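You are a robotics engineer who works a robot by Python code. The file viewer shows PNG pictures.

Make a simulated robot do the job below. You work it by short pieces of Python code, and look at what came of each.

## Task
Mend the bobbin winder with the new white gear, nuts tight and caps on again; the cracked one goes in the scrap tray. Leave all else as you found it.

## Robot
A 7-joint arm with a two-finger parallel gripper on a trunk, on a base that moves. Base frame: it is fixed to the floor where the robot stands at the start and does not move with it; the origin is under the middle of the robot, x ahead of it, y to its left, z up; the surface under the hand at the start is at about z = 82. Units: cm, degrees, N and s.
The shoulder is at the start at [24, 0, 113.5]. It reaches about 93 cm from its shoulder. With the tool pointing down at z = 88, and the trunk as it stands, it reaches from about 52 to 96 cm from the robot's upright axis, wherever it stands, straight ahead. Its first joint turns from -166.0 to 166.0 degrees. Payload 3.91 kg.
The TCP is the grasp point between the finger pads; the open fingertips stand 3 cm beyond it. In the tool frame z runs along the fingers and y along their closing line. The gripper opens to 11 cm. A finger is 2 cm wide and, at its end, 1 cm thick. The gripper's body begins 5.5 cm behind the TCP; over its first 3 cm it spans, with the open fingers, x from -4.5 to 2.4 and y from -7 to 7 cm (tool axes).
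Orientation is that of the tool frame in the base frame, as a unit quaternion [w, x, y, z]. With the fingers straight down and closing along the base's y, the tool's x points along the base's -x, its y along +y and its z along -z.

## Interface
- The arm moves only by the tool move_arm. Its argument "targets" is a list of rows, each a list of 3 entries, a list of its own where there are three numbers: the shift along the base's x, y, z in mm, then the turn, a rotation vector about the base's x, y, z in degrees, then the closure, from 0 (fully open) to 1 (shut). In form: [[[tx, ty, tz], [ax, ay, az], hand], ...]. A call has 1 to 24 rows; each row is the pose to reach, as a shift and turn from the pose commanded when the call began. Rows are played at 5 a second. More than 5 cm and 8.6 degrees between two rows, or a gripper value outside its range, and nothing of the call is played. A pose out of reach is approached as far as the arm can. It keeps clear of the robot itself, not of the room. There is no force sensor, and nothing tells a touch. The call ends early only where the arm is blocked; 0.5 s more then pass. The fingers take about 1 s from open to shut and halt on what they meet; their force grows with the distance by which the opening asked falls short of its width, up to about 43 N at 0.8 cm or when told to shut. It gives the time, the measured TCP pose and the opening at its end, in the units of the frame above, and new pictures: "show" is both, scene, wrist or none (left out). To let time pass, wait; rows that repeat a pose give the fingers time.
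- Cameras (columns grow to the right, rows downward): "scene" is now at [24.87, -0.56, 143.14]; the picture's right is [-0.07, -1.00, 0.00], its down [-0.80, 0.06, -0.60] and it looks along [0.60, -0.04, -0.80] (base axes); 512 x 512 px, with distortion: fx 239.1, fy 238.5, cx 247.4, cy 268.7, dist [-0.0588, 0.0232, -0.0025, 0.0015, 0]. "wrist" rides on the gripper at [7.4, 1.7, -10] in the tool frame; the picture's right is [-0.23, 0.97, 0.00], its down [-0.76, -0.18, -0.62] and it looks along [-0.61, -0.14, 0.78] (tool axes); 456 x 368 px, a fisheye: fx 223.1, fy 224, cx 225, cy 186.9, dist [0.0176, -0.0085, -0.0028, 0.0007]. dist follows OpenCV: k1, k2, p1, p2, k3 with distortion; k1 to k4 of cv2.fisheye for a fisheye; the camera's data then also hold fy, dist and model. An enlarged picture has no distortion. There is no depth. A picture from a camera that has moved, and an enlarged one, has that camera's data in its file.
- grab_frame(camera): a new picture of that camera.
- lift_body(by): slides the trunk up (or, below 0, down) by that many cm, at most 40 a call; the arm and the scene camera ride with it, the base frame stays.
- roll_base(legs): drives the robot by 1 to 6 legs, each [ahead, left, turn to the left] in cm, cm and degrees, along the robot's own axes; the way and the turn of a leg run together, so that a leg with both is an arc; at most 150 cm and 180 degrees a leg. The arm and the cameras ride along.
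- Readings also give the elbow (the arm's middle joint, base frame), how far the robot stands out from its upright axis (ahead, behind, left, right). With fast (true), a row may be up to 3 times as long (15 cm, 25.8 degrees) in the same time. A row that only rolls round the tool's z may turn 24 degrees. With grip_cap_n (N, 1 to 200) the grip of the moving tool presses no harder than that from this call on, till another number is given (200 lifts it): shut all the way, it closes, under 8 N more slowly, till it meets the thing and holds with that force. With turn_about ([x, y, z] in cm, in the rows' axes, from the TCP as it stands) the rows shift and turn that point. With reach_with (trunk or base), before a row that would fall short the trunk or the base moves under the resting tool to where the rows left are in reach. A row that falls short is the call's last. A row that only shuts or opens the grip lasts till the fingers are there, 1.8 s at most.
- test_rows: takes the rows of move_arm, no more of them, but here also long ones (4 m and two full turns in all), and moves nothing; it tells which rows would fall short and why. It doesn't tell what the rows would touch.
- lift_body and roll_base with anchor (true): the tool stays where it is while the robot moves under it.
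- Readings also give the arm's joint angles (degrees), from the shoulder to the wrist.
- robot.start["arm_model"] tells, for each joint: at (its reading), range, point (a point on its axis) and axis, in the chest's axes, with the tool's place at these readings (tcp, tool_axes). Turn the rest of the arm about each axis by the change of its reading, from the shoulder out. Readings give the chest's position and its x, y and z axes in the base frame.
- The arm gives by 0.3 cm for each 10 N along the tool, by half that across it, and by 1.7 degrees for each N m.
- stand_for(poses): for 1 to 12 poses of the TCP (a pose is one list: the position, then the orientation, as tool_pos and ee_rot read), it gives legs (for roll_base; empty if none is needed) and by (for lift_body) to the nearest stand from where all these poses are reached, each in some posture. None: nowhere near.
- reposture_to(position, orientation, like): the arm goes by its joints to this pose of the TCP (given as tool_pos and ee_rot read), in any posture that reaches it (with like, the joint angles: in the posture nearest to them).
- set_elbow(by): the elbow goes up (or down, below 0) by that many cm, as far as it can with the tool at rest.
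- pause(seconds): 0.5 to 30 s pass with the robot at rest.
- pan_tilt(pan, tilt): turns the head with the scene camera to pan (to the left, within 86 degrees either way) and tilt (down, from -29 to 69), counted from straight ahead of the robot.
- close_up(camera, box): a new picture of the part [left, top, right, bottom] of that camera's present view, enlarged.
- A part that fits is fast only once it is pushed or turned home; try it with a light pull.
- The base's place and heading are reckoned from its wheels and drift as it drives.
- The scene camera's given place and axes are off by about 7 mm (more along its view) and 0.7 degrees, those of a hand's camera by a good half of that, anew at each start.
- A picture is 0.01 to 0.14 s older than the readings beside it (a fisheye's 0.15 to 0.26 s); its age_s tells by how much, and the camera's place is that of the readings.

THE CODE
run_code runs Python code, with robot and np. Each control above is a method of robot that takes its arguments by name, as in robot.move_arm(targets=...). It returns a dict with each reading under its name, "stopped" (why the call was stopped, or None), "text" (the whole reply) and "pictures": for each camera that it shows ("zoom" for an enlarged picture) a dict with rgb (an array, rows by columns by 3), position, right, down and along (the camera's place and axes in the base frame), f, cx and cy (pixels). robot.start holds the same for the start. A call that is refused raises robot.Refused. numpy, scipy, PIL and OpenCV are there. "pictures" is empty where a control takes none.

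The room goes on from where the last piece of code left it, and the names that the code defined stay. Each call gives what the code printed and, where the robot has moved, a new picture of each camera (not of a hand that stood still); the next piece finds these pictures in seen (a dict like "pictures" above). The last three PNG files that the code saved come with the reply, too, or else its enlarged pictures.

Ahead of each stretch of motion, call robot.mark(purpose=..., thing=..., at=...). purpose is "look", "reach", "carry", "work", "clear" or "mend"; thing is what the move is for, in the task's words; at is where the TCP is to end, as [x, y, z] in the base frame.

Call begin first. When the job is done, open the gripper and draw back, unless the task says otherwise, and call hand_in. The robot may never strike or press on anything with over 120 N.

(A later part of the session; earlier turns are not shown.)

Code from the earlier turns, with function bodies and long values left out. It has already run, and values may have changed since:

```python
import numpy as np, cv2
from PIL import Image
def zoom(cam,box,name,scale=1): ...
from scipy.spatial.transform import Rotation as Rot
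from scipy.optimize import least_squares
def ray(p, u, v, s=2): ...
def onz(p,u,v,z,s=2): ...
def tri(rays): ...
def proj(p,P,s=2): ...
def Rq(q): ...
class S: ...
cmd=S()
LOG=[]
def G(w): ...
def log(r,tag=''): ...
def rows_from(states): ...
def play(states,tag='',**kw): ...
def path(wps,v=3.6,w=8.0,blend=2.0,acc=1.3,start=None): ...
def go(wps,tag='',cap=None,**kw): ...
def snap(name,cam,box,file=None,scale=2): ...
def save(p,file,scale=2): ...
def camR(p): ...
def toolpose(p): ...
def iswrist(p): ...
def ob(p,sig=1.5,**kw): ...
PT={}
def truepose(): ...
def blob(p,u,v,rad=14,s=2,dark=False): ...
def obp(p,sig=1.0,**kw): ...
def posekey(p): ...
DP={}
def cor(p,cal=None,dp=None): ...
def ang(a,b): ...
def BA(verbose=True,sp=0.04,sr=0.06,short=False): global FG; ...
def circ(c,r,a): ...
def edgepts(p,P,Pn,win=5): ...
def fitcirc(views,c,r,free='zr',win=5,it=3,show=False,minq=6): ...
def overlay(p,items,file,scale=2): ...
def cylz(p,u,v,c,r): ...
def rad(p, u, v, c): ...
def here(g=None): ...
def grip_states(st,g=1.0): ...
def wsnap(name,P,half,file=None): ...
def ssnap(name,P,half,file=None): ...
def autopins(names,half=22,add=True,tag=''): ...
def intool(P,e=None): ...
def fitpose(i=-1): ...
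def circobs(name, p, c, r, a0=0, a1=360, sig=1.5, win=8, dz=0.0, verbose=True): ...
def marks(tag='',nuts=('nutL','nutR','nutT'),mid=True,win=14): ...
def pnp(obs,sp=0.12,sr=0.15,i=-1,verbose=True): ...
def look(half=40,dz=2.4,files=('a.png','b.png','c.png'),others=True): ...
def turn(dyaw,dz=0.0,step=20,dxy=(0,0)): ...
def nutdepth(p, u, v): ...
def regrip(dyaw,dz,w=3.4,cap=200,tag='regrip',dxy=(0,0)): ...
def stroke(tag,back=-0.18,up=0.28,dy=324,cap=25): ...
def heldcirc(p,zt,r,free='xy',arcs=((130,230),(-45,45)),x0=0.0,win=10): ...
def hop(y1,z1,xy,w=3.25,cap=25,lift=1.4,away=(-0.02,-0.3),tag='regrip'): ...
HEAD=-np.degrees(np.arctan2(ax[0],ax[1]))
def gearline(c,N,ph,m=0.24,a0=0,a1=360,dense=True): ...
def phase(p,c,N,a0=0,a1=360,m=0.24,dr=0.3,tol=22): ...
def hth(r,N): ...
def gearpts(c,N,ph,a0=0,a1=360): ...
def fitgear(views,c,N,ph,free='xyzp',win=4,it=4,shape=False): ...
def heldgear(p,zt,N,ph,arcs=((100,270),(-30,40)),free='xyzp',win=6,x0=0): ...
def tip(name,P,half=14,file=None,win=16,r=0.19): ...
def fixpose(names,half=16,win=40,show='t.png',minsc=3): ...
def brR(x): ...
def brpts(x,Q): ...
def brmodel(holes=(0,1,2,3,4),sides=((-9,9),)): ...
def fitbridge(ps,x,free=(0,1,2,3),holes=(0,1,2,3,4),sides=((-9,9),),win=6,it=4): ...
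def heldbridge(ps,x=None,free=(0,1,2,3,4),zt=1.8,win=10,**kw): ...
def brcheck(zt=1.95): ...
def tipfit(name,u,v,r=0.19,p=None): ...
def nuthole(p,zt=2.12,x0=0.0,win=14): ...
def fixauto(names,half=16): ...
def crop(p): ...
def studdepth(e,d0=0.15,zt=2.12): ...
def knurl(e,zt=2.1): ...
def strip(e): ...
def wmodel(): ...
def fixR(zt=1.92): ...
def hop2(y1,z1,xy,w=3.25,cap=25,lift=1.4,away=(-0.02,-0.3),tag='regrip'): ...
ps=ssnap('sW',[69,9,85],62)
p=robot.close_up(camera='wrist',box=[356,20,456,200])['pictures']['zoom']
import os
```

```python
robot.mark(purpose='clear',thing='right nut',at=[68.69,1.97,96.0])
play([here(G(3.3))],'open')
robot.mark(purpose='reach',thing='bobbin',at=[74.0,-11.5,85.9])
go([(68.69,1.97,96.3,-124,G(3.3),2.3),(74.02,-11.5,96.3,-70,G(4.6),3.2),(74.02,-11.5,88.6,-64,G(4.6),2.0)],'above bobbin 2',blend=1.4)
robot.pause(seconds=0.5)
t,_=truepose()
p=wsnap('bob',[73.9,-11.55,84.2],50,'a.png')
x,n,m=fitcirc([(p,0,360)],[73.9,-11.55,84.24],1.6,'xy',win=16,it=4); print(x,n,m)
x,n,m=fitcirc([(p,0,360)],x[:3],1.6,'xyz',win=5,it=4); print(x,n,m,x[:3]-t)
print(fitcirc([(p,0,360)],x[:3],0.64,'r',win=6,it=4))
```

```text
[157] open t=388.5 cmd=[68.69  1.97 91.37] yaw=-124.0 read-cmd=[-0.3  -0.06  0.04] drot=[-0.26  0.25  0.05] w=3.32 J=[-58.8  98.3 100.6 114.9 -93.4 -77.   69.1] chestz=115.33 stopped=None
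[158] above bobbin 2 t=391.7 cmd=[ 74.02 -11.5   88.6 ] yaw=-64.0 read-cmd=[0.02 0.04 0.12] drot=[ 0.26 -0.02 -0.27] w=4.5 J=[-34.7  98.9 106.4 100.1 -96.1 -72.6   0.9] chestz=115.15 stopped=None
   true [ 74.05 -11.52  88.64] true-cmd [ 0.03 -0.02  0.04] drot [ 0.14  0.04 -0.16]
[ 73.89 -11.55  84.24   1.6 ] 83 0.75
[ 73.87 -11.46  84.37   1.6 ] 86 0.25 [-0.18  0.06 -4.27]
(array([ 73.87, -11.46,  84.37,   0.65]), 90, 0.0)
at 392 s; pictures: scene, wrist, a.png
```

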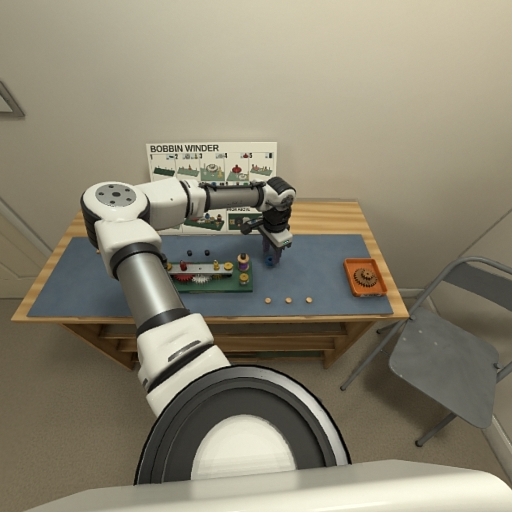

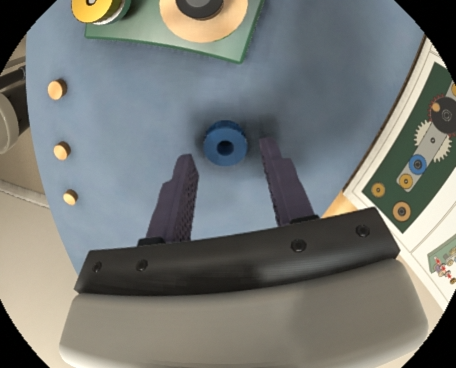

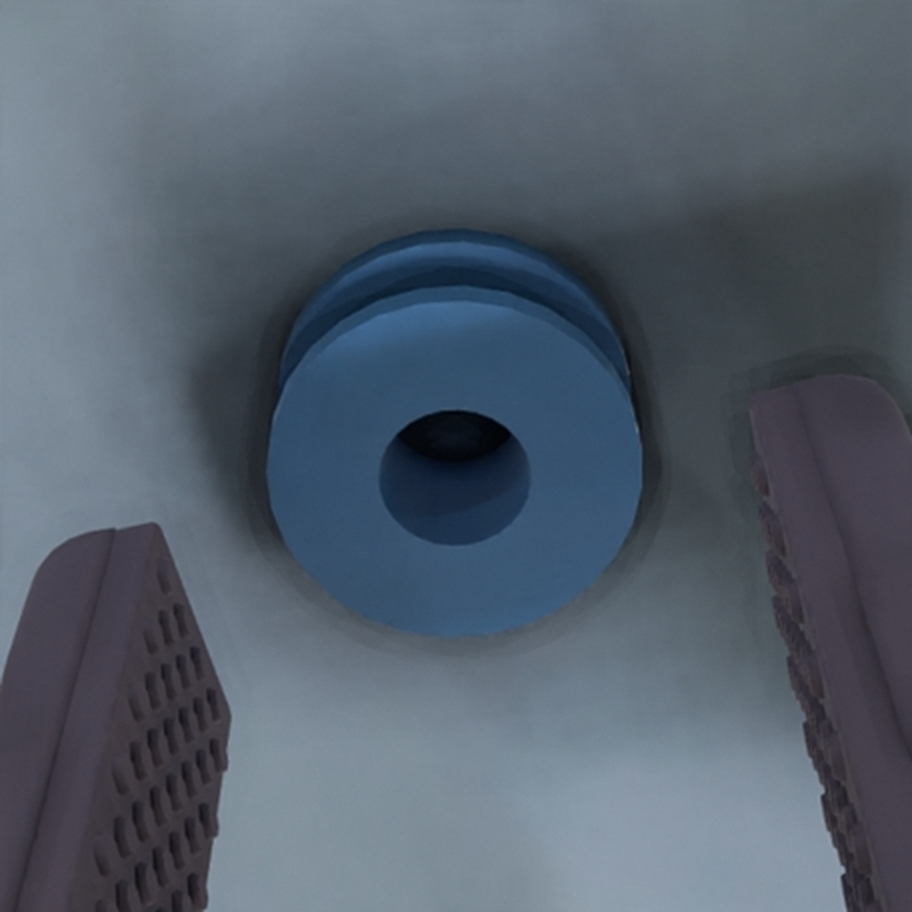

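```python
go([(73.92,-11.49,85.92,-64,G(4.6),1.2)],'at bobbin 2')
play([here(1.0),here(1.0)],'grip bobbin 2',grip_cap_n=25)
robot.mark(purpose='carry',thing='bobbin',at=[68.88,5.48,92.2])
# bottom = TCP-3.16 ; pin tip 91.62
if 2.85<LOG[-1]['w']<3.1:
    go([(73.92,-11.49,87.2,-64,1.0,0.8),(73.92,-11.49,96.3,-64,1.0,2.4),(68.88,5.42,96.3,-64,1.0,2.8),(68.88,5.42,95.3,-64,1.0,0.8)],'bobbin over pin',blend=1.0)
    robot.pause(seconds=0.5)
    t=look(half=45,dz=2.0)
    t=fixauto(['pinC','nutL','mid'])
    p=LOG[-1]['Z']['wC']
    x=heldcirc(p,1.66,1.6,'xyz'); print(x[:2]-PT['pinB'][:2])
    x,n,m=fitcirc([(p,0,360)],x[:3],0.65,'xy',win=6); print(x,n,m,x[:2]-PT['pinB'][:2])
```

```text
[159] at bobbin 2 t=393.2 cmd=[ 73.92 -11.49  85.92] yaw=-64.0 read-cmd=[-0.2   0.02  0.  ] drot=[ 0.22  0.13 -0.27] w=4.5 J=[-34.2  96.3 108.3  99.6 -93.4 -71.1   0.4] chestz=115.16 stopped=None
[160] grip bobbin 2 t=394.6 cmd=[ 73.92 -11.49  85.92] yaw=-64.0 read-cmd=[-0.21  0.01 -0.01] drot=[ 0.22  0.13 -0.27] w=2.98 J=[-34.2  96.3 108.3  99.6 -93.4 -71.1   0.4] chestz=115.15 stopped=None
[161] bobbin over pin t=397.9 cmd=[68.88  5.42 95.3 ] yaw=-64.0 read-cmd=[-0.04 -0.05  0.06] drot=[ 0.22  0.13 -0.27] w=2.98 J=[ -62.6  105.6   99.3  113.9 -100.8  -75.6   15.6] chestz=115.06 stopped=None
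   true [68.94  5.24 95.31] true-cmd [ 0.06 -0.18  0.01] drot [ 0.17  0.15 -0.27]
    pinC 12.4 0.34;    nutL 10.8 nan;    mid 20.5 0.69;
   pnp [ 1.07 -0.1  -0.09 -0.2  -0.24  0.27] res [-2.85  4.18  1.72 -1.75  1.22 -2.92]
   fit -1 [68.74  5.18 95.45] fit-cmd [-0.14 -0.24  0.15] drot [ 1.24  0.05 -0.37]
   held [68.63  5.58 94.32  1.6 ] tool [0.38 0.06 1.15] 45 0.31
[-0.09  0.17]
[68.65  5.53 94.32  0.65] 58 0.51 [-0.07  0.13]
at 398 s; pictures: scene, wrist, a.png, t.png
```

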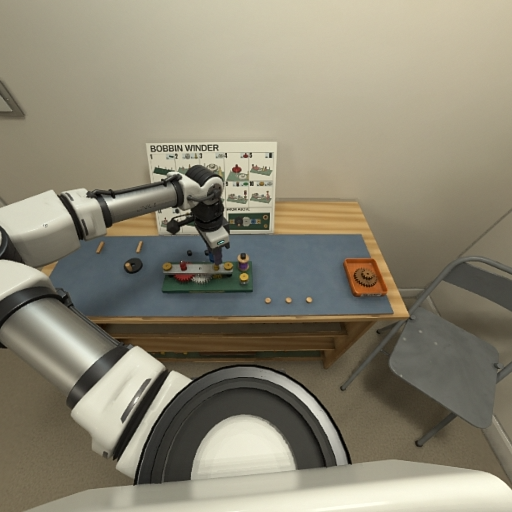

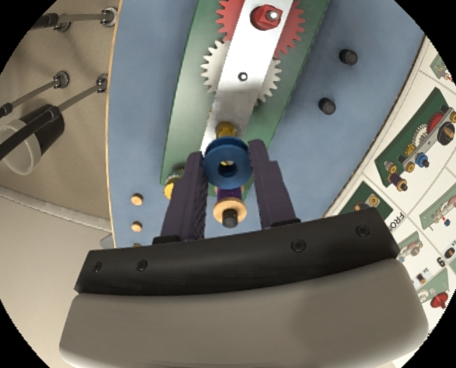

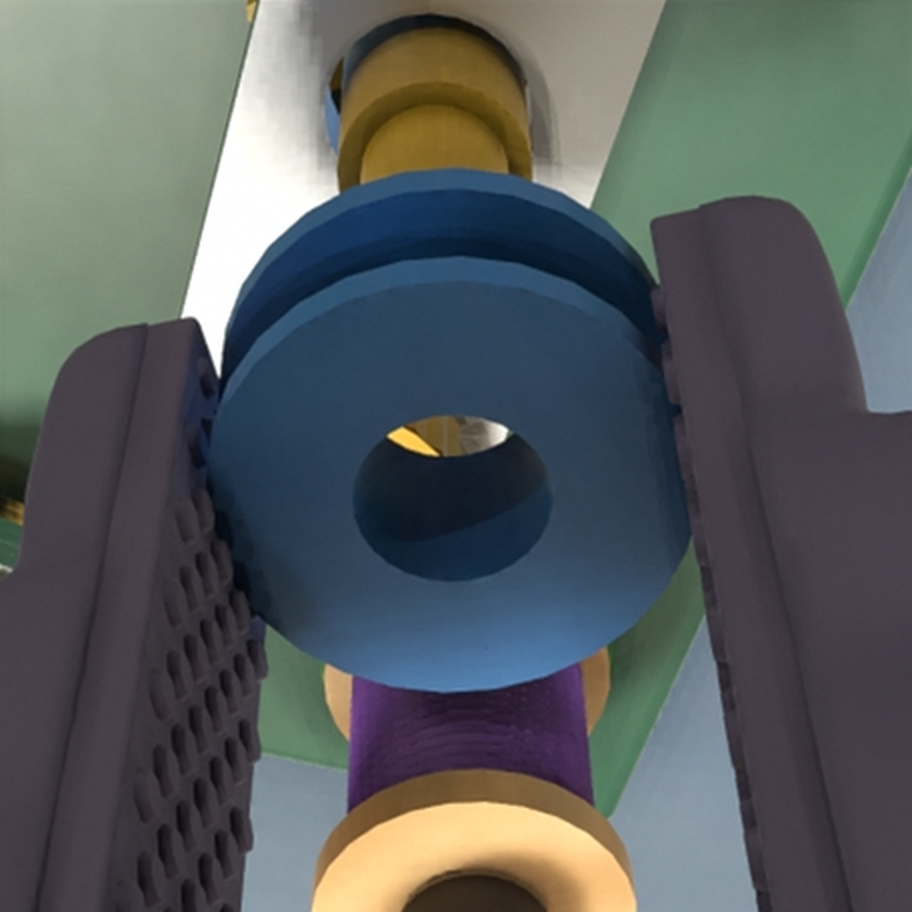

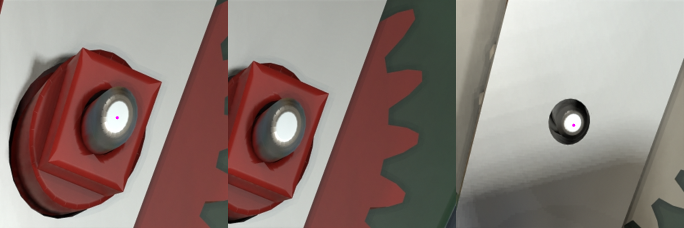

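```python
def circobs(name,r,half=16,win=14,P=None):
    P=PT[name] if P is None else P
    p=wsnap('t_'+name,P,half); x,n,m=fitcirc([(p,0,360)],P,r,'xy',win=win,it=5); x,n,m=fitcirc([(p,0,360)],x[:3],r,'xy',win=4,it=3)
    uv=proj(cor(p),x[:3],2)[0]; im=p['rgb'].copy(); cv2.circle(im,(int(uv[0]/2),int(uv[1]/2)),3,(255,0,255),-1)
    print('   ',name,n,m,end=';'); return (P,p,uv[0],uv[1],3.0),cv2.resize(im,(228,228),interpolation=cv2.INTER_AREA)
Z=LOG[-1]['Z']; DP[posekey(Z['wC'])]=np.zeros(6)
o1=tipfit('pinC',117*4,118*4); o2=tipfit('mid',(573-456)*4,123*4); pnp([o1,o2],verbose=False)
o3,im=circobs('capS',0.4,win=20); Image.fromarray(im).save('t.png')
t=pnp([o1,o2,o3])
def heldbob(p,zt=1.66):
    e=LOG[-1]; c=e['t']+e['R']@np.array([0,0,zt])
    x,n,m=fitcirc([(p,0,360)],c,0.65,'xy',win=14,it=5)
    r=fitcirc([(p,cmd.yaw-45,cmd.yaw+45)],x[:3],1.6,'r',win=4)
    print('   bobbin',x,'tool',intool(x[:3]),n,m,'outer r',r[0][3].round(3),'off',x[:2]-PT['pinB'][:2]); return x
x=heldbob(Z['wC'])
print(fitcirc([(Z['wC'],-64+130,-64+230)],[68.72,5.41,88.96],0.8,'xy',win=5))
```

```text
pinC [473.3 469.2] 65 0.46
    mid [471.  493.3] 69 0.58
   fit -1 [68.82  5.27 95.2 ] fit-cmd [-0.06 -0.15 -0.1 ] drot [ 0.21  0.18 -0.25]
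    capS 51 0.74;   pnp [ 0.05  0.03 -0.02 -0.11  0.02 -0.13] res [-0.13 -0.12  0.18  0.28 -0.14 -0.31]
   fit -1 [68.82  5.27 95.18] fit-cmd [-0.06 -0.15 -0.12] drot [ 0.23  0.18 -0.29]
   bobbin [68.81  5.23 93.52  0.65] tool [-0.04 -0.02  1.66] 89 0.31 outer r 1.615 off [ 0.09 -0.18]
(array([68.68,  5.34, 88.96,  0.8 ]), 25, 0.01)
at 398 s; pictures: t.png
```

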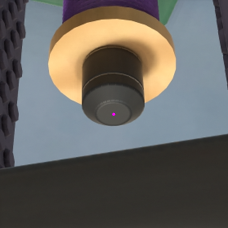

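```python
go([(68.8,5.5,95.0,-64,1.0,0.5),(68.8,5.48,94.0,-64,1.0,0.5)],'bobbin on pin',blend=0.1)
robot.pause(seconds=0.5)
def fixB():
    t=look(half=45,dz=2.0)
    o1,i1=circobs('mid',0.19,win=20); o3,i3=circobs('capS',0.4,win=20); Image.fromarray(np.hstack([i1,i3])).save('t.png')
    t=pnp([o1,o3]); p=LOG[-1]['Z']['wC']
    x=heldbob(p); return x
x=fixB()
```

```text
[162] bobbin on pin t=399.4 cmd=[68.8   5.48 94.  ] yaw=-64.0 read-cmd=[-0.01  0.05 -0.04] drot=[ 0.22  0.13 -0.27] w=2.98 J=[-62.5 104.5 100.6 114.1 -99.2 -74.9  15.2] chestz=115.06 stopped=None
   true [68.69  5.45 93.86] true-cmd [-0.11 -0.03 -0.14] drot [ 0.23 -0.06 -0.16]
    mid 60 0.53;    capS 14 0.79;   pnp [ 0.02 -0.01 -0.06  0.   -0.04 -0.06] res [ 0.14  0.1  -0.2  -0.14]
   fit -1 [68.68  5.41 93.8 ] fit-cmd [-0.12 -0.07 -0.2 ] drot [ 0.25 -0.06 -0.22]
   bobbin [68.69  5.37 92.14  0.65] tool [-0.04 -0.02  1.66] 90 0.49 outer r 1.618 off [-0.03 -0.04]
at 400 s; pictures: scene, wrist, a.png, t.png
```

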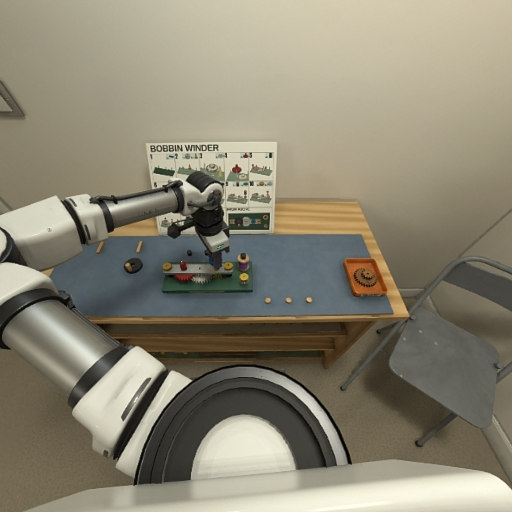

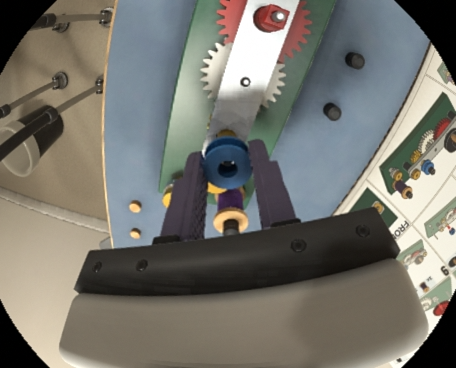

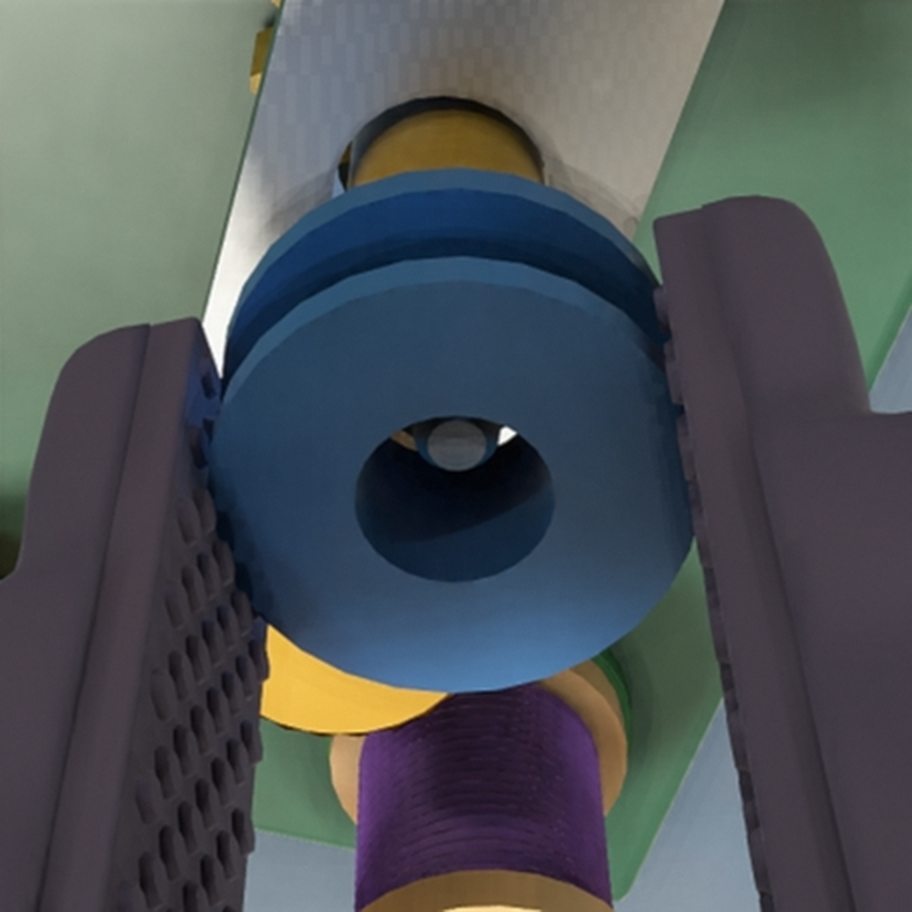

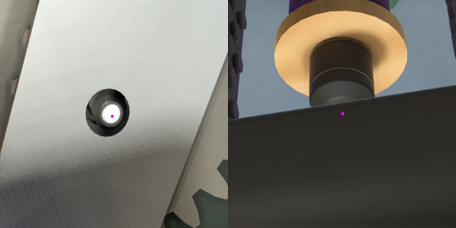

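```python
Z=LOG[-1]['Z']; DP[posekey(Z['wC'])]=np.zeros(6)
def fixB(u,v):
    Z=LOG[-1]['Z']; o1,i1=circobs('mid',0.19,win=20); o2,i2=circobs('pinC',0.19,win=24)
    t=pnp([o1,o2,tipfit('pinB',u,v,p=Z['wC'])]); Image.fromarray(np.hstack([i1,i2])).save('t.png')
    return heldbob(Z['wC'])
x=fixB(457,444)
off=x[:2]-np.array([68.69,5.36]); print(off)
off=np.clip(off,-0.08,0.08)
go([(68.8-off[0],5.48-off[1],93.3,-64,1.0,0.3)],'bobbin enter')
robot.pause(seconds=0.5)
t=look(half=45,dz=2.0)
```

```text
mid 60 0.54;    pinC 41 0.51;    pinB [456.6 446.4] 84 0.65
   pnp [ 0.02  0.03  0.05  0.01 -0.04  0.01] res [-0.14 -0.76 -0.08  0.22  0.4   0.75]
   fit -1 [68.69  5.41 93.87] fit-cmd [-0.11 -0.07 -0.13] drot [ 0.25 -0.02 -0.11]
   bobbin [68.7   5.37 92.21  0.65] tool [-0.04 -0.02  1.66] 90 0.48 outer r 1.617 off [-0.02 -0.04]
[0.01 0.01]
[163] bobbin enter t=400.7 cmd=[68.79  5.47 93.3 ] yaw=-64.0 read-cmd=[-0.2  -0.02  0.32] drot=[ 0.19 -0.12 -0.27] w=2.98 J=[-62.6 104.1 100.9 114.3 -98.6 -74.6  15. ] chestz=115.09 stopped=None
   true [68.79  5.48 93.47] true-cmd [-0.01  0.01  0.17] drot [ 0.18 -0.09 -0.2 ]
at 401 s; pictures: scene, wrist, t.png, a.png
```

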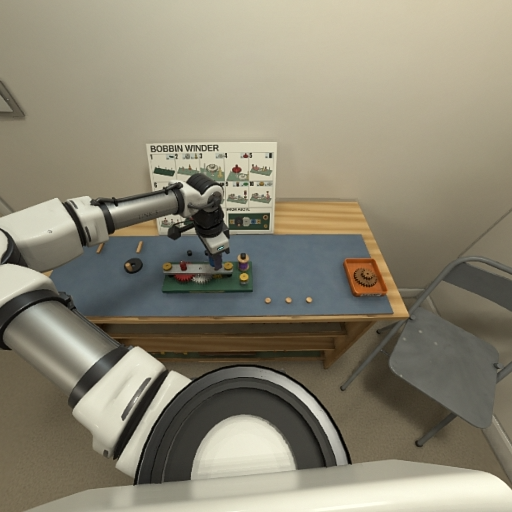

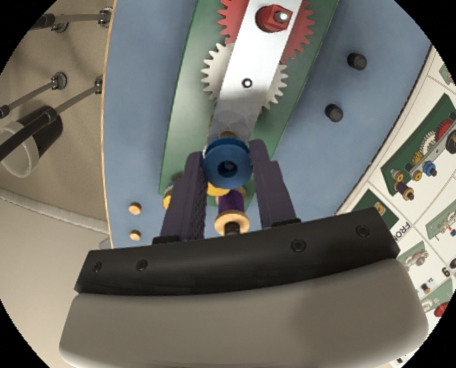

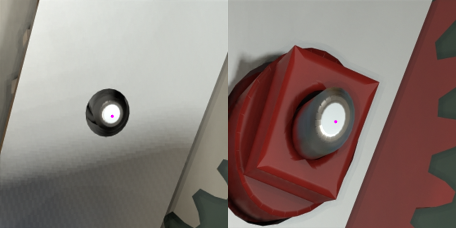

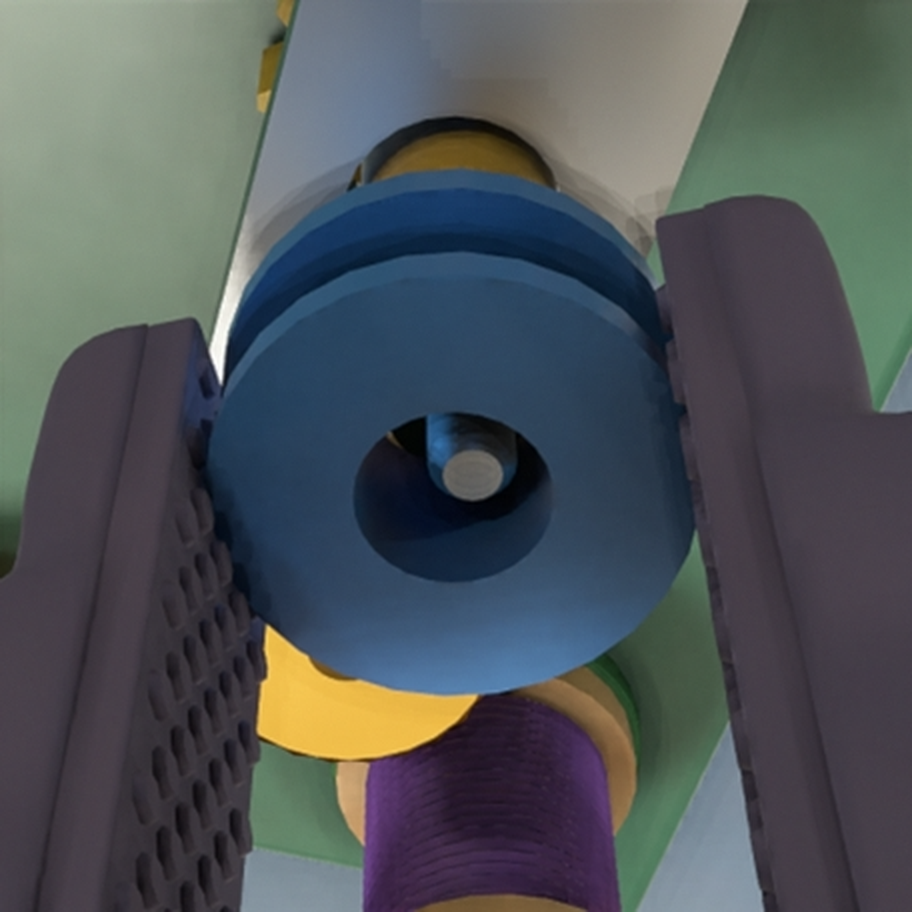

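```python
x=fixB(472,475)
Z=LOG[-1]['Z']; p=Z['wC']; e=LOG[-1]
def fitrings(p,c,rings,free=(0,1,2,3,4),win=5,it=4,x0=None):
    """rings: (r, dz, a0, a1) in the part's frame (angles in base axes); pose: x,y,z,rx,ry"""
    x=np.r_[c,0,0] if x0 is None else np.array(x0,float); free=list(free); q=cor(p)
    Rm=lambda x: Rot.from_rotvec([x[3],x[4],0],degrees=True).as_matrix()
    for i in range(it):
        data=[]
        for r,dz,a0,a1 in rings:
            a=np.linspace(a0,a1,max(8,int(abs(a1-a0)/3)))
            P=x[:3]+circ([0,0,dz],r,a)@Rm(x).T; Pn=x[:3]+circ([0,0,dz],r+0.02,a)@Rm(x).T
            ee,g=edgepts(p,P,Pn,win if i<2 else max(2,win/2)); D=np.array([ray(q,u,v)[1] for u,v in ee[g>4]])
            if len(D): data.append((r,dz,D))
        o=q['position']
        def f(y):
            xx=x.copy();xx[free]=y;R=Rm(xx);ol=R.T@(o-xx[:3]);res=[]
            for r,dz,D in data:
                Dl=D@R;t=(dz-ol[2])/Dl[:,2];X=ol+Dl*t[:,None];res+=list((np.linalg.norm(X[:,:2],axis=1)-r)*p['f']/t)
            return np.array(res)
        s=least_squares(f,x[free],loss='cauchy',f_scale=0.5);x[free]=s.x
    return x,len(s.fun),round(float(np.median(np.abs(s.fun))),2)
y=-64
rings=[(0.65,0,0,360),(1.6,0,y-45,y+45),(1.6,-1.5,y+135,y+225)]
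for ee in (LOG[-2],LOG[-1]):
    c=ee['t']+ee['R']@np.array([-0.04,0,1.66]); r=fitrings(ee['Z']['wC'],c,rings,win=6); print(r, intool(r[0][:3],ee))
    R=Rot.from_rotvec([r[0][3],r[0][4],0],degrees=True).as_matrix(); print('  bottom',r[0][:3]+R@[0,0,-1.5])
print(fitcirc([(p,-64+150,-64+210)],[68.72,5.41,88.0],0.8,'xy',win=4))
```

```text
mid 30 0.44;    pinC 53 0.52;    pinB [472.6 474.9] 90 0.62
   pnp [ 0.47 -0.34 -0.09 -0.16 -0.14 -0.07] res [ 5.44 -6.71 -1.91  1.95 -4.5   6.19]
   fit -1 [68.68  5.42 93.35] fit-cmd [-0.12 -0.05  0.05] drot [ 0.65 -0.43 -0.29]
   bobbin [68.69  5.39 91.69  0.65] tool [-0.04 -0.02  1.66] 90 0.51 outer r 1.638 off [-0.04 -0.02]
(array([68.67,  5.49, 92.39,  0.64,  0.12]), 179, 0.25) [0.08 0.01 1.47]
  bottom [68.66  5.51 90.89]
(array([68.65,  5.53, 91.89, -0.44, -1.34]), 177, 0.26) [0.1  0.   1.46]
  bottom [68.68  5.51 90.39]
(array([68.8 ,  5.55, 88.  ,  0.8 ]), 10, 0.18)
at 401 s; pictures: t.png
```

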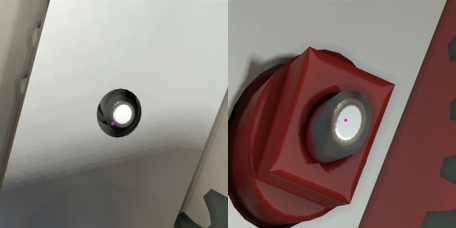

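```python
DP[posekey(Z['wC'])]=np.zeros(6)
t=pnp([tipfit('mid',122*4,113*4),tipfit('pinC',122*4,121*4),tipfit('pinB',472,475,p=Z['wC'])])
ee=LOG[-1]; c=ee['t']+ee['R']@np.array([0.08,0,1.47]); r=fitrings(ee['Z']['wC'],c,rings,win=6); print(r, intool(r[0][:3],ee))
R=Rot.from_rotvec([r[0][3],r[0][4],0],degrees=True).as_matrix(); print('  bottom',r[0][:3]+R@[0,0,-1.5])
pm=Z['t_mid']
print('bridge mid hole',fitcirc([(pm,0,360)],[68.95,10.2,88.0],0.37,'xy',win=8))
# the yellow shaft in the earlier picture, before the bobbin hid it
e=LOG[-3]; p=e['Z']['wC']; print(e['tag'],fitcirc([(p,-64+115,-64+245)],[68.68,5.34,88.96],0.8,'xy',win=4), fitcirc([(p,-64+125,-64+235)],[68.68,5.34,88.96],0.6,'xy',win=4))
overlay(p,[np.array([68.68,5.34,88.96,0.8]),np.array([68.68,5.34,88.96,0.6]),np.array([68.66,5.41,88.0,0.87])],'a.png')
```

```text
mid [483.2 452.1] 77 0.7
    pinC [487.5 486.5] 62 0.34
    pinB [472.6 474.9] 90 0.62
   pnp [-0.08 -0.13  0.02 -0.19 -0.07  0.07] res [ 1.49  0.77 -0.63 -0.4  -1.22 -0.22]
   fit -1 [68.62  5.4  93.55] fit-cmd [-0.17 -0.07  0.25] drot [ 0.1  -0.22 -0.18]
(array([68.58,  5.49, 92.09, -0.98, -1.15]), 176, 0.26) [0.1  0.   1.46]
  bottom [68.61  5.47 90.59]
bridge mid hole (array([68.96, 10.21, 88.  ,  0.37]), 90, 0.64)
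bobbin over pin (array([68.68,  5.34, 88.96,  0.8 ]), 32, 0.22) (array([68.68,  5.34, 88.96,  0.6 ]), 26, 0.02)
at 401 s; pictures: a.png
```

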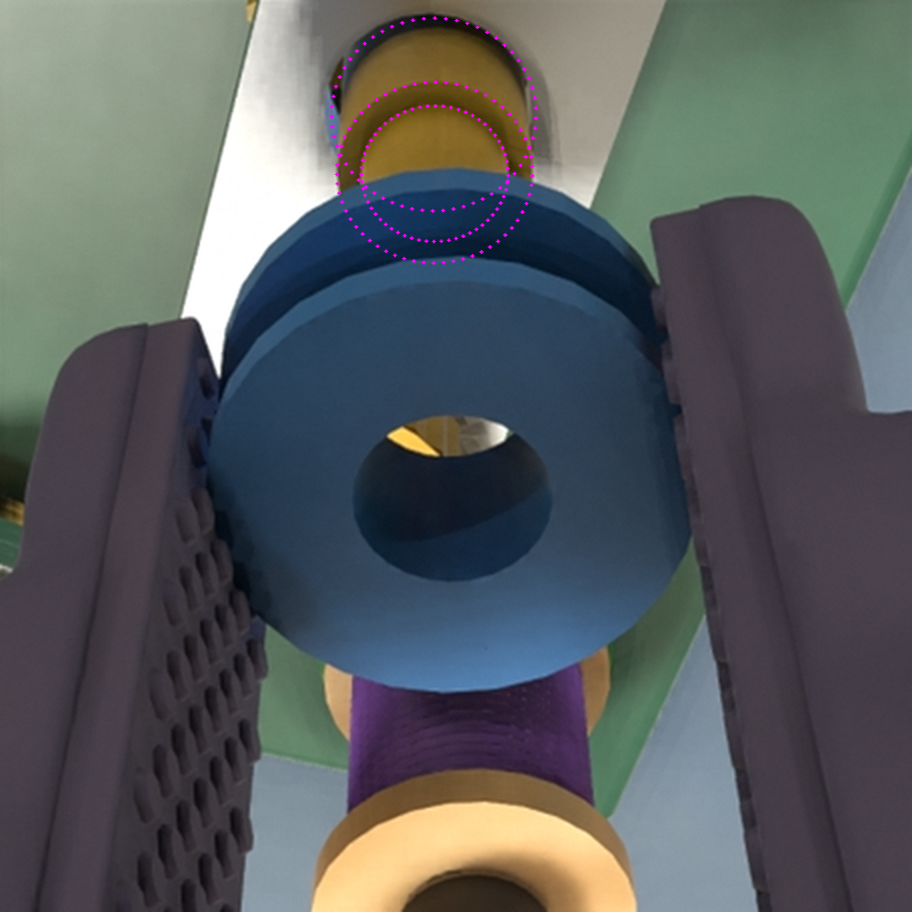

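```python
robot.mark(purpose='mend',thing='bobbin',at=[68.81,5.34,93.2])
go([(68.8,5.45,93.66,-64,1.0,0.3),(68.81,5.33,93.64,-64,1.0,0.1),(68.81,5.34,93.2,-64,1.0,0.2)],'bobbin enter 2',blend=0.05)
robot.pause(seconds=0.5)
t=look(half=45,dz=2.0)
ee=LOG[-1]; c=ee['t']+ee['R']@np.array([0.1,0,1.46]); r=fitrings(ee['Z']['wC'],c,rings,win=6); print(r, intool(r[0][:3],ee))
```

```text
[164] bobbin enter 2 t=402.7 cmd=[68.81  5.34 93.2 ] yaw=-64.0 read-cmd=[-0.21  0.   -0.19] drot=[ 0.26 -0.02 -0.27] w=3.02 J=[-62.1 104.5 101.7 114.2 -98.8 -73.8  14.8] chestz=114.7 stopped=None
   true [68.65  5.27 92.99] true-cmd [-0.16 -0.07 -0.21] drot [ 0.19  0.08 -0.3 ]
(array([68.61,  5.36, 91.52, -0.88, -0.76]), 175, 0.26) [ 0.1  -0.    1.47]
at 403 s; pictures: scene, wrist, a.png
```

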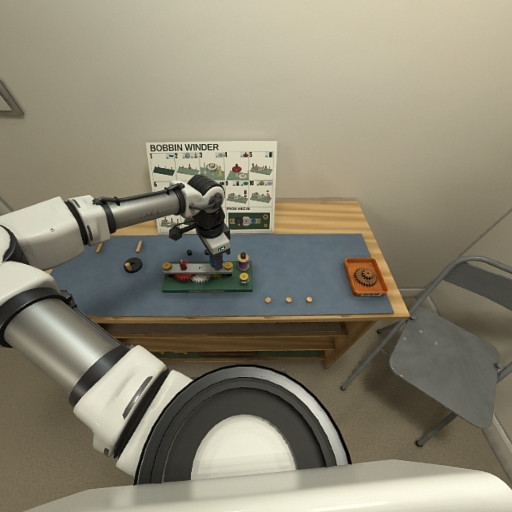

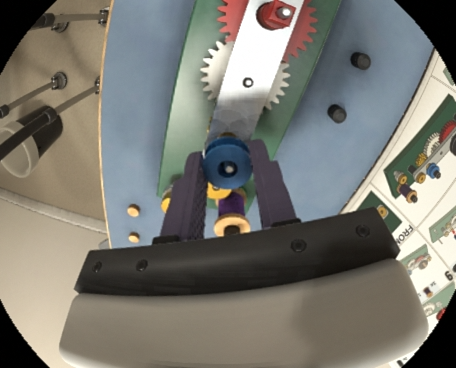

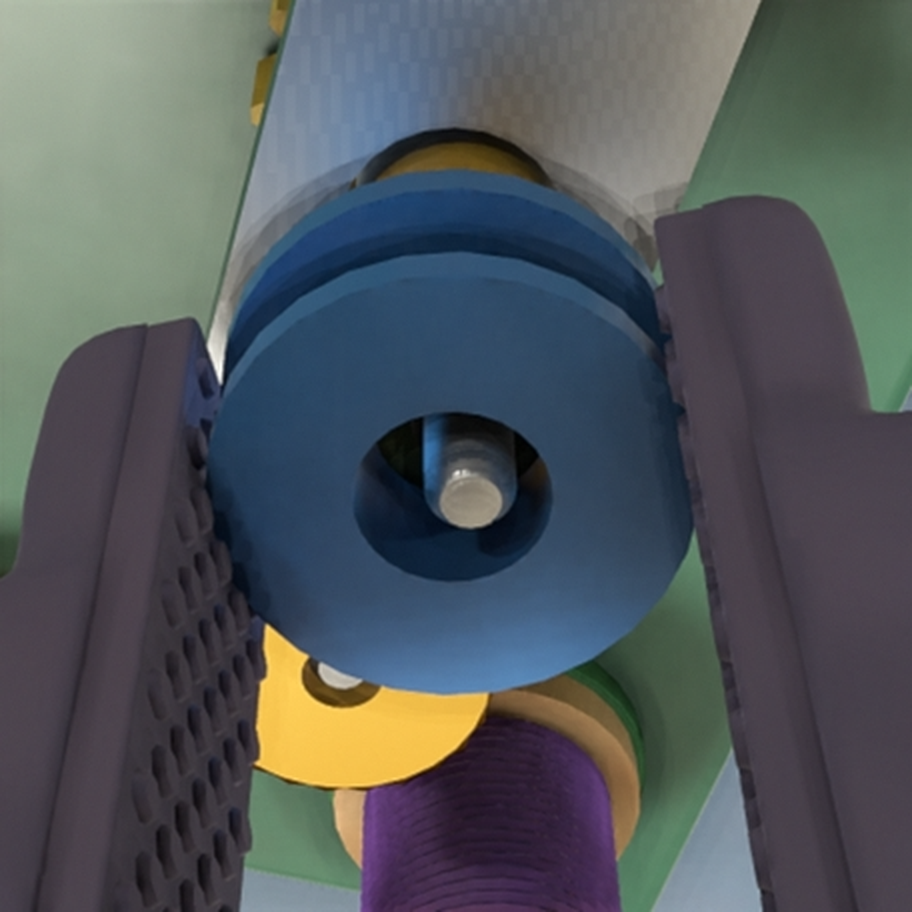

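```python
robot.mark(purpose='carry',thing='bobbin',at=[68.87,5.38,91.95])
go([(68.87,5.38,91.92,-64,1.0,0.5)],'bobbin seat')
robot.pause(seconds=0.5)
t=look(half=45,dz=2.0)
ee=LOG[-1]; c=ee['t']+ee['R']@np.array([0.1,0,1.46]); r=fitrings(ee['Z']['wC'],c,rings,win=6); print(r, intool(r[0][:3],ee))
Image.fromarray(np.hstack([LOG[13]['Z']['wC']['rgb'],ee['Z']['wC']['rgb']])).save('b.png')
```

```text
[165] bobbin seat t=404.1 cmd=[68.87  5.38 91.92] yaw=-64.0 read-cmd=[-0.14 -0.12  0.2 ] drot=[ 0.22  0.13 -0.27] w=3.02 J=[-61.7 103.5 102.6 113.9 -97.7 -73.4  14.6] chestz=114.72 stopped=None
   true [68.78  5.24 92.  ] true-cmd [-0.09 -0.14  0.08] drot [ 0.18  0.13 -0.14]
(array([68.73,  5.33, 90.53, -0.55, -0.8 ]), 162, 0.51) [ 0.1  -0.    1.47]
at 405 s; pictures: scene, wrist, a.png, b.png
```

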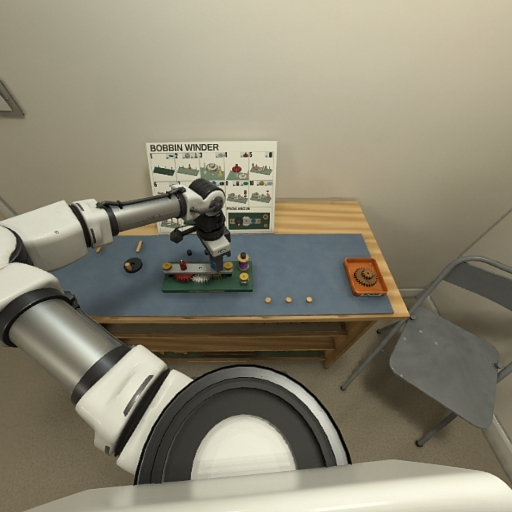

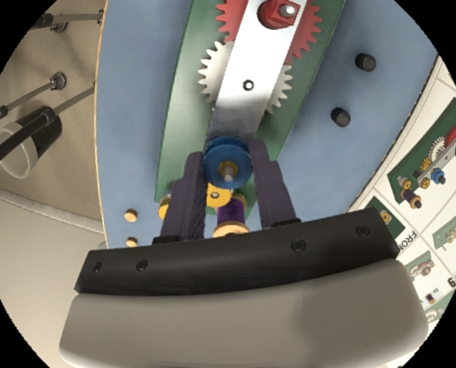

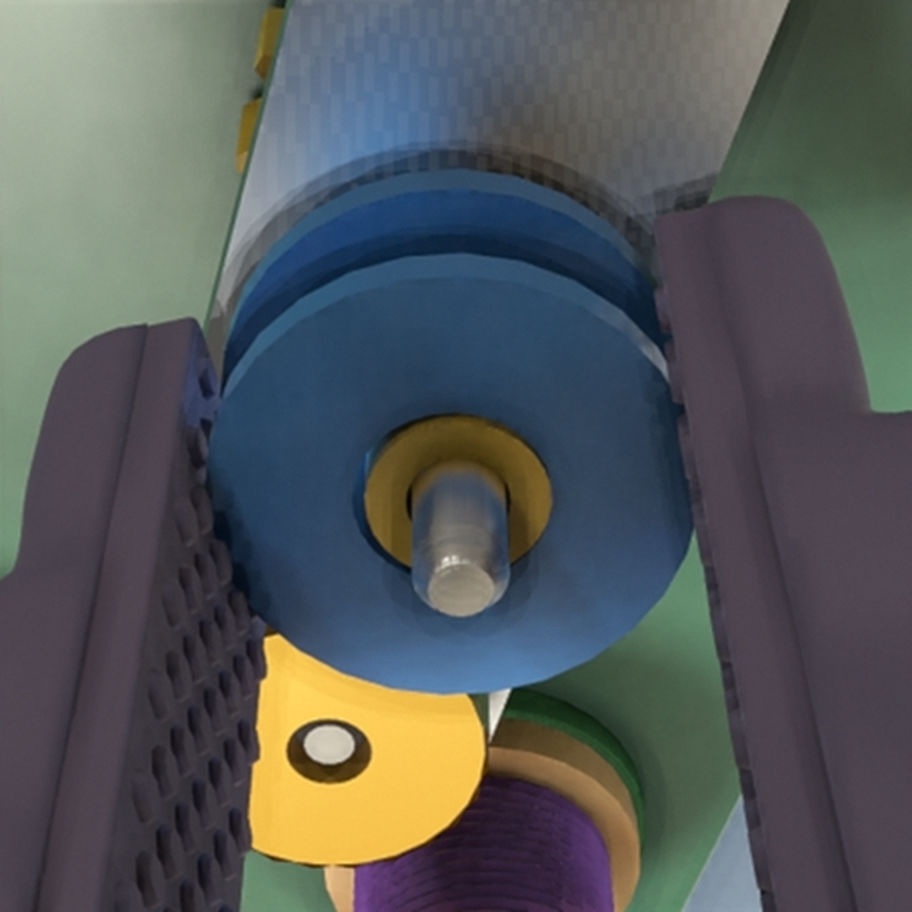

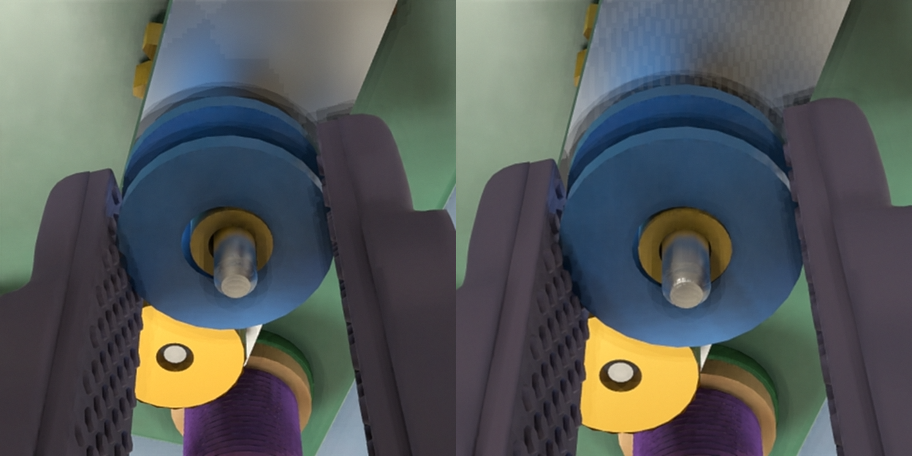

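```python
robot.mark(purpose='clear',thing='bobbin',at=[68.87,5.38,96.2])
play([here(G(4.1))],'open')
robot.mark(purpose='reach',thing='crank',at=[75.5,33.0,85.9])
go([(68.87,5.38,96.5,-64,G(4.1),2.3),(75.55,33.0,96.5,-64,G(7.2),3.6),(75.55,33.0,88.6,-64,G(7.2),2.0)],'above crank 2',blend=1.4)
robot.pause(seconds=0.5)
t,_=truepose()
p=wsnap('crank',[75.44,33.0,83.7],60,'a.png')
x,n,m=fitcirc([(p,-64-60,-64+40),(p,-64+140,-64+220)],[75.44,33.0,83.69],2.9,'xy',win=14,it=4); print(x,n,m)
x,n,m=fitcirc([(p,-64-60,-64+40),(p,-64+140,-64+220)],x[:3],2.9,'xyz',win=4,it=4); print(x,n,m,x[:3]-t)
overlay(p,[x],'a.png')
```

```text
[166] open t=405.4 cmd=[68.87  5.38 91.92] yaw=-64.0 read-cmd=[-0.1   0.05 -0.01] drot=[ 0.22  0.13 -0.27] w=4.12 J=[-61.6 103.4 102.8 113.9 -97.5 -73.3  14.5] chestz=114.7 stopped=None
[167] above crank 2 t=409.0 cmd=[75.55 33.   88.6 ] yaw=-64.0 read-cmd=[-0.37  0.06 -0.07] drot=[-0.02 -0.26 -0.01] w=7.21 J=[-69.2  94.8 105.3  75.5 -98.7 -76.3  59.3] chestz=114.85 stopped=None
   true [75.32 33.01 88.45] true-cmd [-0.23  0.01 -0.15] drot [-0.03 -0.17 -0.02]
[75.36 33.04 83.69  2.9 ] 45 0.62
[75.38 32.96 83.57  2.9 ] 44 0.26 [ 0.06 -0.04 -4.88]
at 410 s; pictures: scene, wrist, a.png
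```

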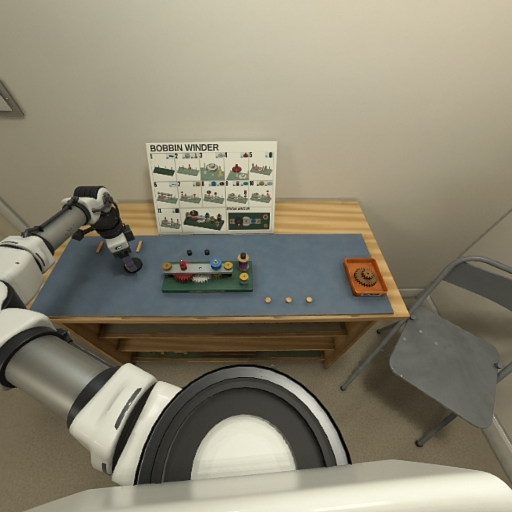

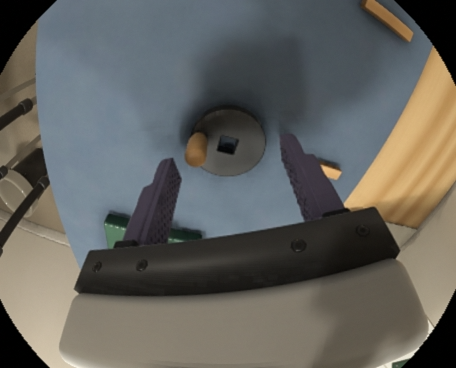

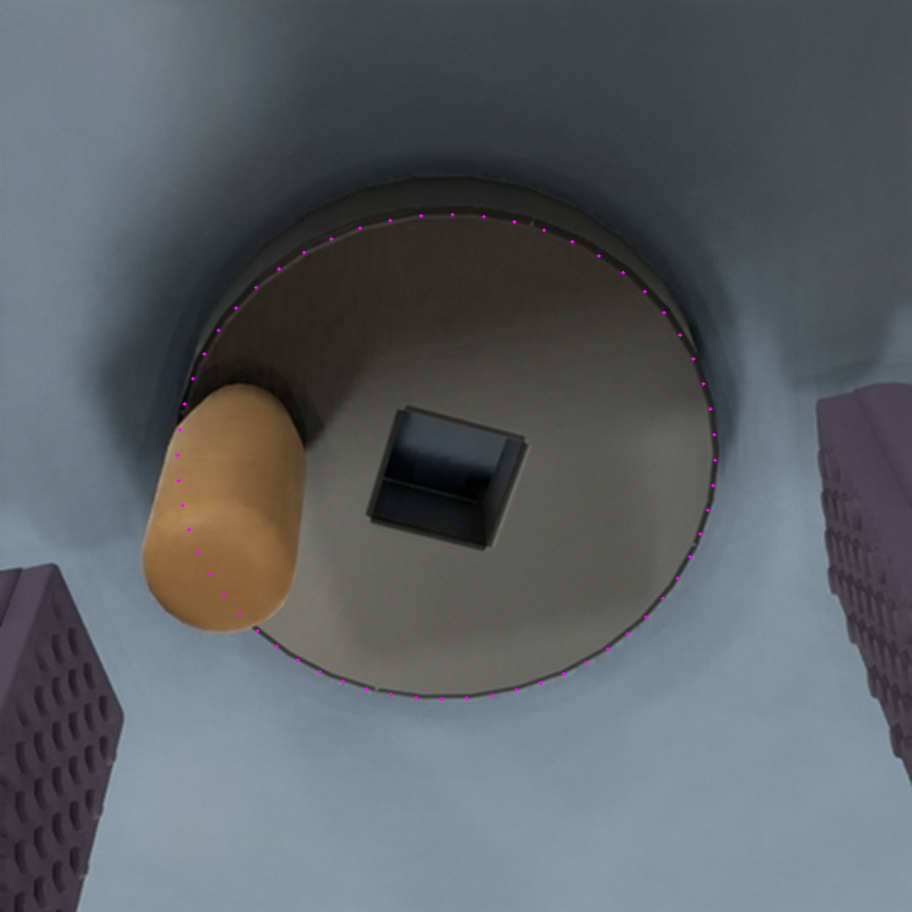

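```python
def sq(p,uvs,z):
    C=np.array([(lambda o,d:o+d*(z-o[2])/d[2])(*ray(cor(p),u,v)) for u,v in uvs]); c=C.mean(0); D=C[:,:2]-c[:2]
    a=np.degrees(np.angle(np.sum((D[:,0]+1j*D[:,1])**4))/4)-45; a=(a+45)%90-45
    return c,round(a,2),round(np.linalg.norm(D,axis=1).mean()*np.sqrt(2),3)
print(sq(p,[(404,407),(527,439),(488,549),(365,517)],83.66))
go([(75.55,33.0,85.9,-64,G(7.2),1.2)],'at crank 2')
play([here(1.0),here(1.0),here(1.0)],'grip crank 2',grip_cap_n=25)
robot.mark(purpose='carry',thing='crank',at=[69.5,15.0,92.55])
go([(75.55,33.0,87.2,-64,1.0,0.7)],'lift crank 2')
robot.pause(seconds=0.5)
t=look(half=70,dz=2.1)
Image.fromarray(np.hstack([LOG[19]['Z']['wC']['rgb'],LOG[-1]['Z']['wC']['rgb']])).save('b.png')
```

```text
(array([75.36, 33.05, 83.66]), np.float64(-4.02), np.float64(1.382))
[168] at crank 2 t=410.6 cmd=[75.55 33.   85.9 ] yaw=-64.0 read-cmd=[-0.17  0.   -0.02] drot=[ 0.13 -0.22 -0.01] w=7.21 J=[-68.7  92.3 106.3  74.6 -96.6 -74.8  59.2] chestz=114.86 stopped=None
[169] grip crank 2 t=412.2 cmd=[75.55 33.   85.9 ] yaw=-64.0 read-cmd=[-0.19 -0.02 -0.02] drot=[-0.04  0.16 -0.01] w=5.68 J=[-68.6  92.2 106.3  74.4 -96.8 -75.2  59.4] chestz=114.85 stopped=None
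[170] lift crank 2 t=413.2 cmd=[75.55 33.   87.2 ] yaw=-64.0 read-cmd=[-0.23 -0.07 -0.01] drot=[-0.1   0.06 -0.01] w=5.68 J=[-68.8  93.  105.3  74.7 -97.2 -76.2  59.4] chestz=114.85 stopped=None
   true [75.36 32.93 87.07] true-cmd [-0.19 -0.07 -0.13] drot [-0.04 -0.05  0.01]
at 414 s; pictures: scene, wrist, a.png, b.png
```

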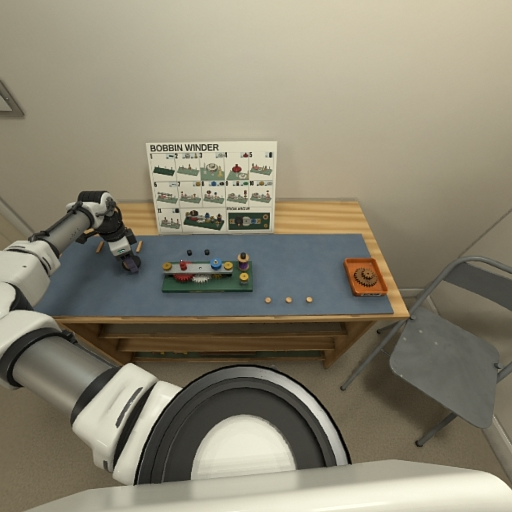

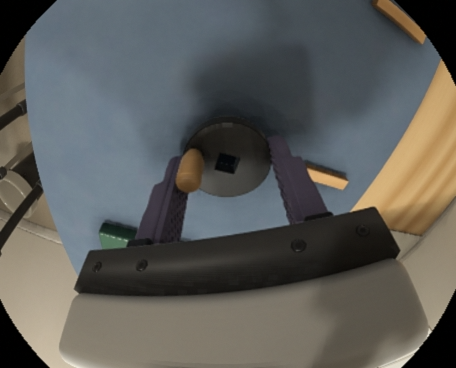

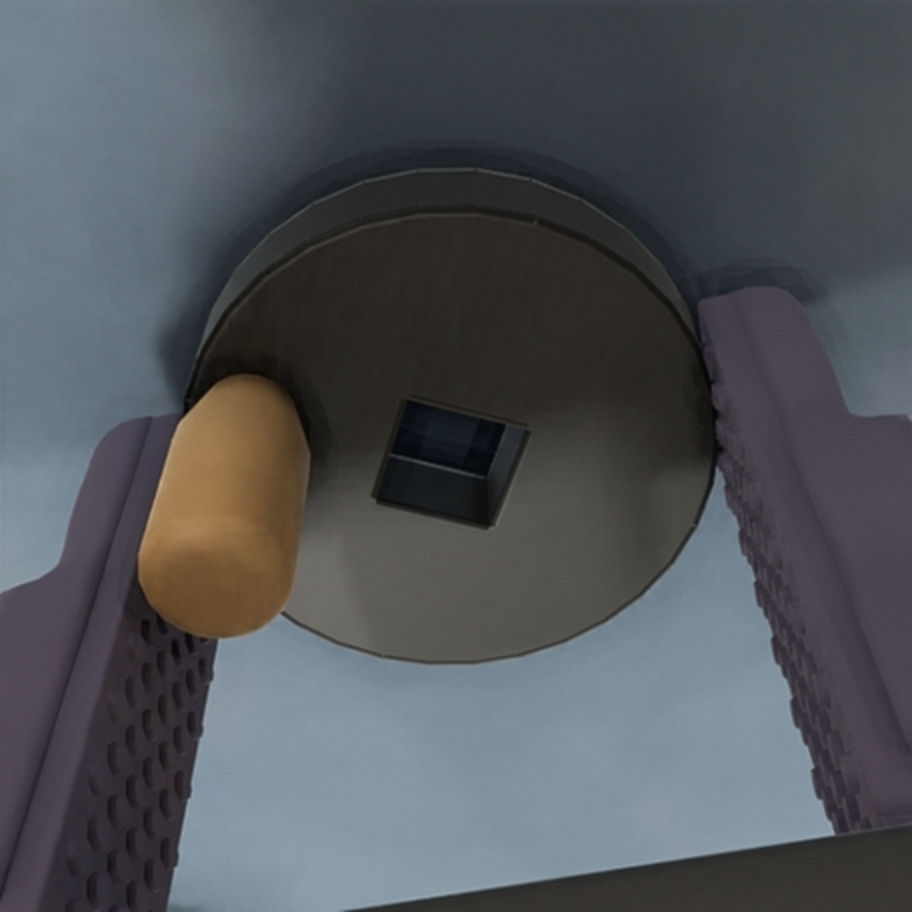

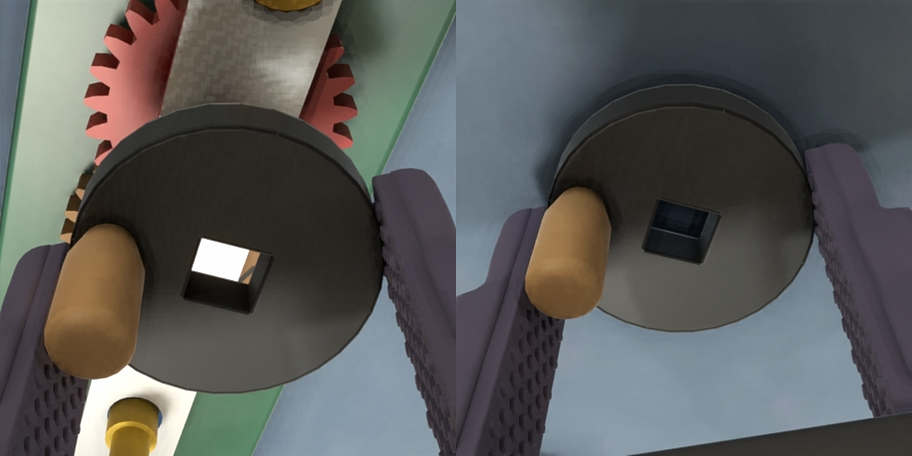

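```python
go([(75.55,33.0,96.3,-64,1.0,2.2),(69.52,15.0,96.3,-64,1.0,2.8),(69.52,15.0,95.2,-64,1.0,0.8)],'crank over pin',blend=1.2)
robot.pause(seconds=0.5)
t=look(half=70,dz=2.1)
pz=wsnap('sqh',t-[0,0,2.1],24,'b.png')
o1,i1=circobs('nutL',0.19,win=24); o2,i2=circobs('pinB',0.19,win=24); Image.fromarray(np.hstack([i1,i2])).save('t.png')
```

```text
[171] crank over pin t=416.9 cmd=[69.52 15.   95.2 ] yaw=-64.0 read-cmd=[-0.38 -0.18 -0.04] drot=[-0.02 -0.26  0.09] w=2.16 J=[ -71.6  104.9   99.7  108.9 -101.2  -76.1   29.3] chestz=114.8 stopped=None
   true [69.22 14.96 95.19] true-cmd [-0.3  -0.04 -0.01] drot [-0.03 -0.18  0.01]
    nutL 71 0.75;    pinB 17 0.26;
at 418 s; pictures: scene, wrist, a.png, b.png, t.png
```

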